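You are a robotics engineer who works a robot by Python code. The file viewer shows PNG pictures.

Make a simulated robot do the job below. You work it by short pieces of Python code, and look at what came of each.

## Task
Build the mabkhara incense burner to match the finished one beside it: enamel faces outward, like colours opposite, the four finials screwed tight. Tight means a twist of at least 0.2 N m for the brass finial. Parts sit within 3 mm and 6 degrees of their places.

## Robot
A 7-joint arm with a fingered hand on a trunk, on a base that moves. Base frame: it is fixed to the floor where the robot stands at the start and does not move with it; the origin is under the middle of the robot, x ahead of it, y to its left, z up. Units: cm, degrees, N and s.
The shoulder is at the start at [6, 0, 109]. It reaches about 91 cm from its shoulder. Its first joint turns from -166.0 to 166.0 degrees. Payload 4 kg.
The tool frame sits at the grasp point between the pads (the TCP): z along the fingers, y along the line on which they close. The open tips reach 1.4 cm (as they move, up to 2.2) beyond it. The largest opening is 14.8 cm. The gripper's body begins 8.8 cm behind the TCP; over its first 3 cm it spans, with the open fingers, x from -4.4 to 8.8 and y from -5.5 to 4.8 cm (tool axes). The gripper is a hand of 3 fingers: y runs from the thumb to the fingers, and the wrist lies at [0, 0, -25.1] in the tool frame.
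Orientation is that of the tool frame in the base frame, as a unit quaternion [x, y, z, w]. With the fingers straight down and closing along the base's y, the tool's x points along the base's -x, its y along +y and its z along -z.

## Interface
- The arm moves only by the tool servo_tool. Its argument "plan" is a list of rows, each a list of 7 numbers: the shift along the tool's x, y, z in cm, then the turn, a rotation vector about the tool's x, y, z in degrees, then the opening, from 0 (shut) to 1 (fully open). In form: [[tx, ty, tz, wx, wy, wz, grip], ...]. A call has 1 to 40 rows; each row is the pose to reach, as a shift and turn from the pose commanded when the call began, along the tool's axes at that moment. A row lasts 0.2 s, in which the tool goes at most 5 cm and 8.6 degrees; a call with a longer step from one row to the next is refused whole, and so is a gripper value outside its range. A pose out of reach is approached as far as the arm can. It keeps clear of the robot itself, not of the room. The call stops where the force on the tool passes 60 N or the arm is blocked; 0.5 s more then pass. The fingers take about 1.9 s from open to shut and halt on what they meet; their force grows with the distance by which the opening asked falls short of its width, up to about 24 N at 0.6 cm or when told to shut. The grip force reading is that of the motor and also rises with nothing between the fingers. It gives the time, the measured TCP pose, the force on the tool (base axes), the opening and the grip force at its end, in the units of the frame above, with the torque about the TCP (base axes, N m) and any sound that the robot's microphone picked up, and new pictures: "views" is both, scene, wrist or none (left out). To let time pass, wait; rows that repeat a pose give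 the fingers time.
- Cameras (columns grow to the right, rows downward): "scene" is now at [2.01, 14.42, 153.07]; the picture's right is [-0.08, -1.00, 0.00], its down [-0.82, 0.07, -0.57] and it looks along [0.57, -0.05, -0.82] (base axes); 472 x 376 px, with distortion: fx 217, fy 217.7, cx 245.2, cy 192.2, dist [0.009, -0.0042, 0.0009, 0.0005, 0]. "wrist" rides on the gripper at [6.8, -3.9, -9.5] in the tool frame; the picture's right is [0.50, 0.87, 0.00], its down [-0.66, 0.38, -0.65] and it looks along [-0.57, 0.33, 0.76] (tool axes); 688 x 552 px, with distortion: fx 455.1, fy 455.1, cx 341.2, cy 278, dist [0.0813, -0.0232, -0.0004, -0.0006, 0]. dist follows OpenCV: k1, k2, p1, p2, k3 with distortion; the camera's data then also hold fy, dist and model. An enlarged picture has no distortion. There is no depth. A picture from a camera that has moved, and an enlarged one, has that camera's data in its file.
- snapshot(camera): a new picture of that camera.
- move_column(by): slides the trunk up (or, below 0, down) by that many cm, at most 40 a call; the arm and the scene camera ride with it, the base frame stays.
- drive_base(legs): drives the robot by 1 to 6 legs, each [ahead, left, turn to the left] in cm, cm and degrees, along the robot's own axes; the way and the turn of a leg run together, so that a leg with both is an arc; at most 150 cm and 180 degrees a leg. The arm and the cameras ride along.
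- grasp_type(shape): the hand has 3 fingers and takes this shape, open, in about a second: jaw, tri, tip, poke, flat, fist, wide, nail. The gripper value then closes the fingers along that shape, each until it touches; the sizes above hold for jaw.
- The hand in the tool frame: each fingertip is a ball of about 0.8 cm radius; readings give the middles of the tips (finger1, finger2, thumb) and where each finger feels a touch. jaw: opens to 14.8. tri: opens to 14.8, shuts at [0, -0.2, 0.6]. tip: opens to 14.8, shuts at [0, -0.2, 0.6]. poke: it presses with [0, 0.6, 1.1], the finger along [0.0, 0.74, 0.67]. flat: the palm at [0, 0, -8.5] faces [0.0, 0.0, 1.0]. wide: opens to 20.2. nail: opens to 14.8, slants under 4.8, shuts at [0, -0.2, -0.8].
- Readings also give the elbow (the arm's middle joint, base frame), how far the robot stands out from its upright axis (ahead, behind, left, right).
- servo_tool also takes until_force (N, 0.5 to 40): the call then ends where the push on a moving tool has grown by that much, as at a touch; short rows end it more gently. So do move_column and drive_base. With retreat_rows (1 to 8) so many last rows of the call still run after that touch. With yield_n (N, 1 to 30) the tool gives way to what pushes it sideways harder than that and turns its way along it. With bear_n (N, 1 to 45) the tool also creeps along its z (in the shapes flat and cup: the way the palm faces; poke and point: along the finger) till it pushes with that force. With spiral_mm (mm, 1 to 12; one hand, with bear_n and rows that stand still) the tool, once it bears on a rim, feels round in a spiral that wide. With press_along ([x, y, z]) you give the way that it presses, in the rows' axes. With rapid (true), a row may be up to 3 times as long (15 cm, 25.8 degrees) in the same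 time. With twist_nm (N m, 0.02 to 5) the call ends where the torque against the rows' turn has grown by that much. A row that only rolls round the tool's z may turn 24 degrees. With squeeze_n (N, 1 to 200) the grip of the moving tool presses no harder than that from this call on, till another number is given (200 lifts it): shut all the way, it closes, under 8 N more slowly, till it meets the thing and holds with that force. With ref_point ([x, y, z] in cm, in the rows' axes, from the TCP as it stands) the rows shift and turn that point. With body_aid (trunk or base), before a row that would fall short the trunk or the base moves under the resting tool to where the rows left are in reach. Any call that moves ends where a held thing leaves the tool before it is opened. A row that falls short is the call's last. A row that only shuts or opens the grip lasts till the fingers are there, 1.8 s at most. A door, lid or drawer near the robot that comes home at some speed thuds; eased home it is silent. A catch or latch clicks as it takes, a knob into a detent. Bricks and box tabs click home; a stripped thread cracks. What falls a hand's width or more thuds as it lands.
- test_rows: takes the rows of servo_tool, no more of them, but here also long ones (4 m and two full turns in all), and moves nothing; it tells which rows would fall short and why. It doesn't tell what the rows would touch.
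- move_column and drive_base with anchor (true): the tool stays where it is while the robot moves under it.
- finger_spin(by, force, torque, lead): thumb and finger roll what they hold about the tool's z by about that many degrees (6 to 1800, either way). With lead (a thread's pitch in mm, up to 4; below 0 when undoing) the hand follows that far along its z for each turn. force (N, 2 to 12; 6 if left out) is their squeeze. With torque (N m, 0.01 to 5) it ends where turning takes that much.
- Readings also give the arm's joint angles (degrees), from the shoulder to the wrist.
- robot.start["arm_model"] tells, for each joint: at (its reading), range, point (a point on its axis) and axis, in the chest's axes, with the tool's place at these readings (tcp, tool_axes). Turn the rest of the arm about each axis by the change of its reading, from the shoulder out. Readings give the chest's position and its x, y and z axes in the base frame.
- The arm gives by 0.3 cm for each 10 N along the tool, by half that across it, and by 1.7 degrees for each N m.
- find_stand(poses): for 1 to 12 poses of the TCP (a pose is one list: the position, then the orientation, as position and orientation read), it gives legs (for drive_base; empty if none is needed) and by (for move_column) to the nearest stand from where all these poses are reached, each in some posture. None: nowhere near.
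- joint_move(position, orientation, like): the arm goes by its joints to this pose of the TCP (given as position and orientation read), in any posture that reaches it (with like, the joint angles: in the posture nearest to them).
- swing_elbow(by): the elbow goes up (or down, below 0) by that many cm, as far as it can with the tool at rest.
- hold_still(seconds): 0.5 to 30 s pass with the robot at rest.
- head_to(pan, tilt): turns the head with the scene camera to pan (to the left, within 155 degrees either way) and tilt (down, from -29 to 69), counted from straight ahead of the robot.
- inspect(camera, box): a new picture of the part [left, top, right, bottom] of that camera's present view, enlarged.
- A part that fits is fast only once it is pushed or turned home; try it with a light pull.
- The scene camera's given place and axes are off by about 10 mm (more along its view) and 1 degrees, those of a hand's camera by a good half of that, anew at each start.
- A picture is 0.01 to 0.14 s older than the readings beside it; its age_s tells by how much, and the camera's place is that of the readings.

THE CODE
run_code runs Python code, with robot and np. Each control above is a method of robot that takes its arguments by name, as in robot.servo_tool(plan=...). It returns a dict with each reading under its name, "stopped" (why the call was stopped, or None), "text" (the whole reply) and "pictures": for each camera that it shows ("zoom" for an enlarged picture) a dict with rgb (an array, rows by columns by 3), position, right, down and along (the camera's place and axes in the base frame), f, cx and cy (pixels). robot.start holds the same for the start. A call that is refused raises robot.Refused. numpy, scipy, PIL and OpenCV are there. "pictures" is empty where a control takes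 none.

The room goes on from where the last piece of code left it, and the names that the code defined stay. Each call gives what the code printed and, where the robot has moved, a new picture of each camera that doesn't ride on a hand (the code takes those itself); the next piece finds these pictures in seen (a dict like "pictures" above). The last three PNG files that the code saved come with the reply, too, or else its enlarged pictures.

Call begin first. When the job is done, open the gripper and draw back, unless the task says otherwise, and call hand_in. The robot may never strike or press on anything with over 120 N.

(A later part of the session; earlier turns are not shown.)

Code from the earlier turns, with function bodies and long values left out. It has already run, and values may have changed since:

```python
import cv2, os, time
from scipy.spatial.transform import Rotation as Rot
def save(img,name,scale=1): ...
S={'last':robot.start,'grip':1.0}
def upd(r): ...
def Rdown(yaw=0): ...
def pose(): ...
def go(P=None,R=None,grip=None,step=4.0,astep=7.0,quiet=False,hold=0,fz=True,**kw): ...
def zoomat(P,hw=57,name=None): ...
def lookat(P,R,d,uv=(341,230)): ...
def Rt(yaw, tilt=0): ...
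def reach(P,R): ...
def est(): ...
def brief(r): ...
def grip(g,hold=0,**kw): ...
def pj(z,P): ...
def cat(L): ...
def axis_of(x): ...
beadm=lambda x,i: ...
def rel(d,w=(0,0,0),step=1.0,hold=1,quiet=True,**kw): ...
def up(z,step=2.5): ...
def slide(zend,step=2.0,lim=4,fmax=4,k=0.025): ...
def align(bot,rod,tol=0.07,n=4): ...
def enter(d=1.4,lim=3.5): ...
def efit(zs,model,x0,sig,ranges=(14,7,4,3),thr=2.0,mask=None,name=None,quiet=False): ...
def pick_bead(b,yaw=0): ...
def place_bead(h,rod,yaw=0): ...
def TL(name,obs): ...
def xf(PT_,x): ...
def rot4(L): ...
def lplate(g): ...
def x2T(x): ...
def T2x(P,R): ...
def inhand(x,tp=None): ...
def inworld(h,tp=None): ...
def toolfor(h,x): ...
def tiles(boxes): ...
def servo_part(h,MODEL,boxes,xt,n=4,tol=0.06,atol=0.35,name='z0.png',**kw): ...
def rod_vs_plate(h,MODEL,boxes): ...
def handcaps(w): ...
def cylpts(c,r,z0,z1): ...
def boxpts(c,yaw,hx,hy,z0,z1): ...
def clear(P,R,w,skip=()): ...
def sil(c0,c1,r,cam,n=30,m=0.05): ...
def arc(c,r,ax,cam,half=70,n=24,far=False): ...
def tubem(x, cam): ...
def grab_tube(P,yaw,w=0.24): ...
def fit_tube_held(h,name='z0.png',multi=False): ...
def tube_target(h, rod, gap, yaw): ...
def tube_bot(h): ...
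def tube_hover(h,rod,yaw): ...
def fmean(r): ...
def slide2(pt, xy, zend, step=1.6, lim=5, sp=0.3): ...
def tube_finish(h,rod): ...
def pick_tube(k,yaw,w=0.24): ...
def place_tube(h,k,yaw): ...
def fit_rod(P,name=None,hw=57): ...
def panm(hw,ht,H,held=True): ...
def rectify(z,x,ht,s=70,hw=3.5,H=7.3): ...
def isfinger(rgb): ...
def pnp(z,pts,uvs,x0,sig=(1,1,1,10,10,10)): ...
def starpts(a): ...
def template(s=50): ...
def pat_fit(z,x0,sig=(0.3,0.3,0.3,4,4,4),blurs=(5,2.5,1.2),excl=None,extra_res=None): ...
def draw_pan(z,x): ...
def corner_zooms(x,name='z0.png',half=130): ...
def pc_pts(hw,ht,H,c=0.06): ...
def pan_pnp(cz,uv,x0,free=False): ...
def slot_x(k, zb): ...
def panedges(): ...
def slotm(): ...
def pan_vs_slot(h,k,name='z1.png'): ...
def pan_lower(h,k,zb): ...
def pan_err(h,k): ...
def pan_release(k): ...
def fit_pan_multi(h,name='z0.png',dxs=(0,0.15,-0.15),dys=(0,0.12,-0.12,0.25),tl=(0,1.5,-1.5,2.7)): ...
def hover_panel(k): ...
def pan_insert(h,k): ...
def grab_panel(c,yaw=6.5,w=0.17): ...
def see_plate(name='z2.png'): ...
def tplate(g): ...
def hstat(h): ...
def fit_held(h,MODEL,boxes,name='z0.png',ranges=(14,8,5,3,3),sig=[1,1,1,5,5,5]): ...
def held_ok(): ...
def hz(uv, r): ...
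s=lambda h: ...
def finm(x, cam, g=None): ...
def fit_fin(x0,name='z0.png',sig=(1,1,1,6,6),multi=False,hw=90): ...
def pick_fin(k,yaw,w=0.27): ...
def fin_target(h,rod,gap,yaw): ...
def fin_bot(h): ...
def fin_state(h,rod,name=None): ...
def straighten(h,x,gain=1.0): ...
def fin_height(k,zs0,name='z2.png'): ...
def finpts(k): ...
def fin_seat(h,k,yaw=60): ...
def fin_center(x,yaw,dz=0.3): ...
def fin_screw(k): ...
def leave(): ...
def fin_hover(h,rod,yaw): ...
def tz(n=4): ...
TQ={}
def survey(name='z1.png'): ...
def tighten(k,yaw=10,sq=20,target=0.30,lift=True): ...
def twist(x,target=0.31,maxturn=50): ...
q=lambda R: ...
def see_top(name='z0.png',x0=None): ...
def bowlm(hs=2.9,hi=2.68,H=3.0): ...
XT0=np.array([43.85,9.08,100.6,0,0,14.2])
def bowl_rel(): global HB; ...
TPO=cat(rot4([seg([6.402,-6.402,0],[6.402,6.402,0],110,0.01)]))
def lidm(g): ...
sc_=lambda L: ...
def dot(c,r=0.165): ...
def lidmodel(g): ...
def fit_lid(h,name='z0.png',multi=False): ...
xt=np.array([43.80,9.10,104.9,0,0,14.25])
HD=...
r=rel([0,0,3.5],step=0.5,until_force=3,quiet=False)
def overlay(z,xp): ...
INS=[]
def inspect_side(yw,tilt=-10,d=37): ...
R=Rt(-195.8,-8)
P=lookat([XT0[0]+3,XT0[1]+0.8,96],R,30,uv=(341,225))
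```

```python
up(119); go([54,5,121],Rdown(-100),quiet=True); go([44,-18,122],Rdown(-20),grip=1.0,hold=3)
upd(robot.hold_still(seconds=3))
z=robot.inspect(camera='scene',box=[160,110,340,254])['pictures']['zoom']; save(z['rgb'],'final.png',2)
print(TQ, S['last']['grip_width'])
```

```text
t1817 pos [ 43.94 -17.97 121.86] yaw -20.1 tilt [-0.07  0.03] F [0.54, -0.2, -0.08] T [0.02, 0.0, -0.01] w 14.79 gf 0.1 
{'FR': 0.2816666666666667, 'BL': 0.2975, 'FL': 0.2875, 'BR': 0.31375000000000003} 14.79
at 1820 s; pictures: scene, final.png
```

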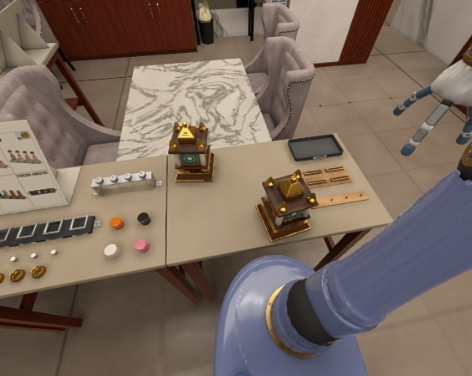

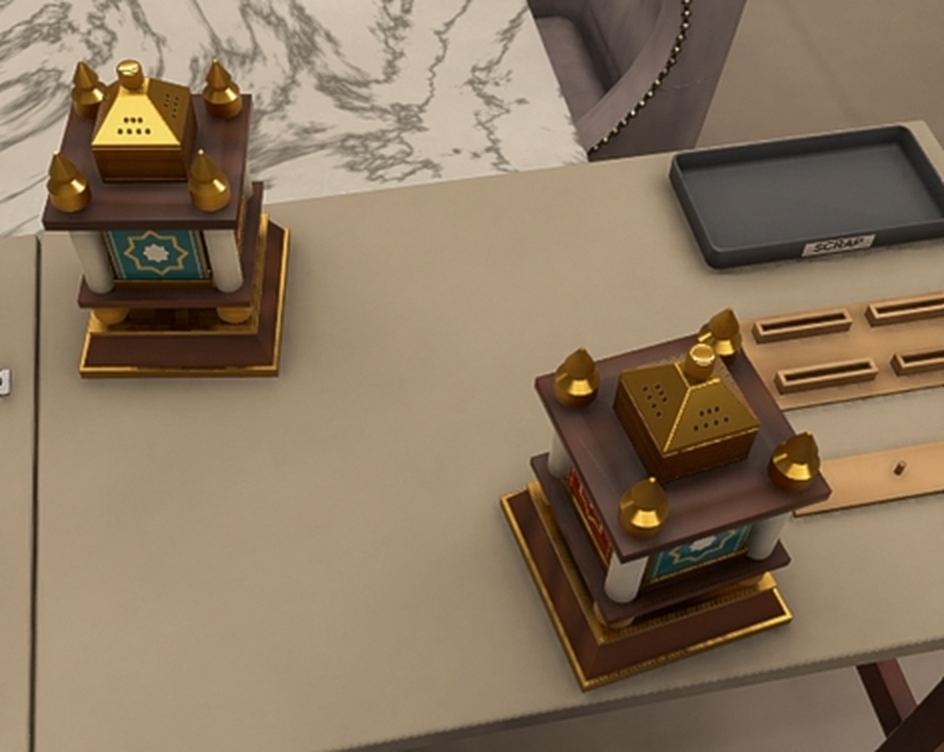

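Request:
hand_in()

```text
Handed in.
```

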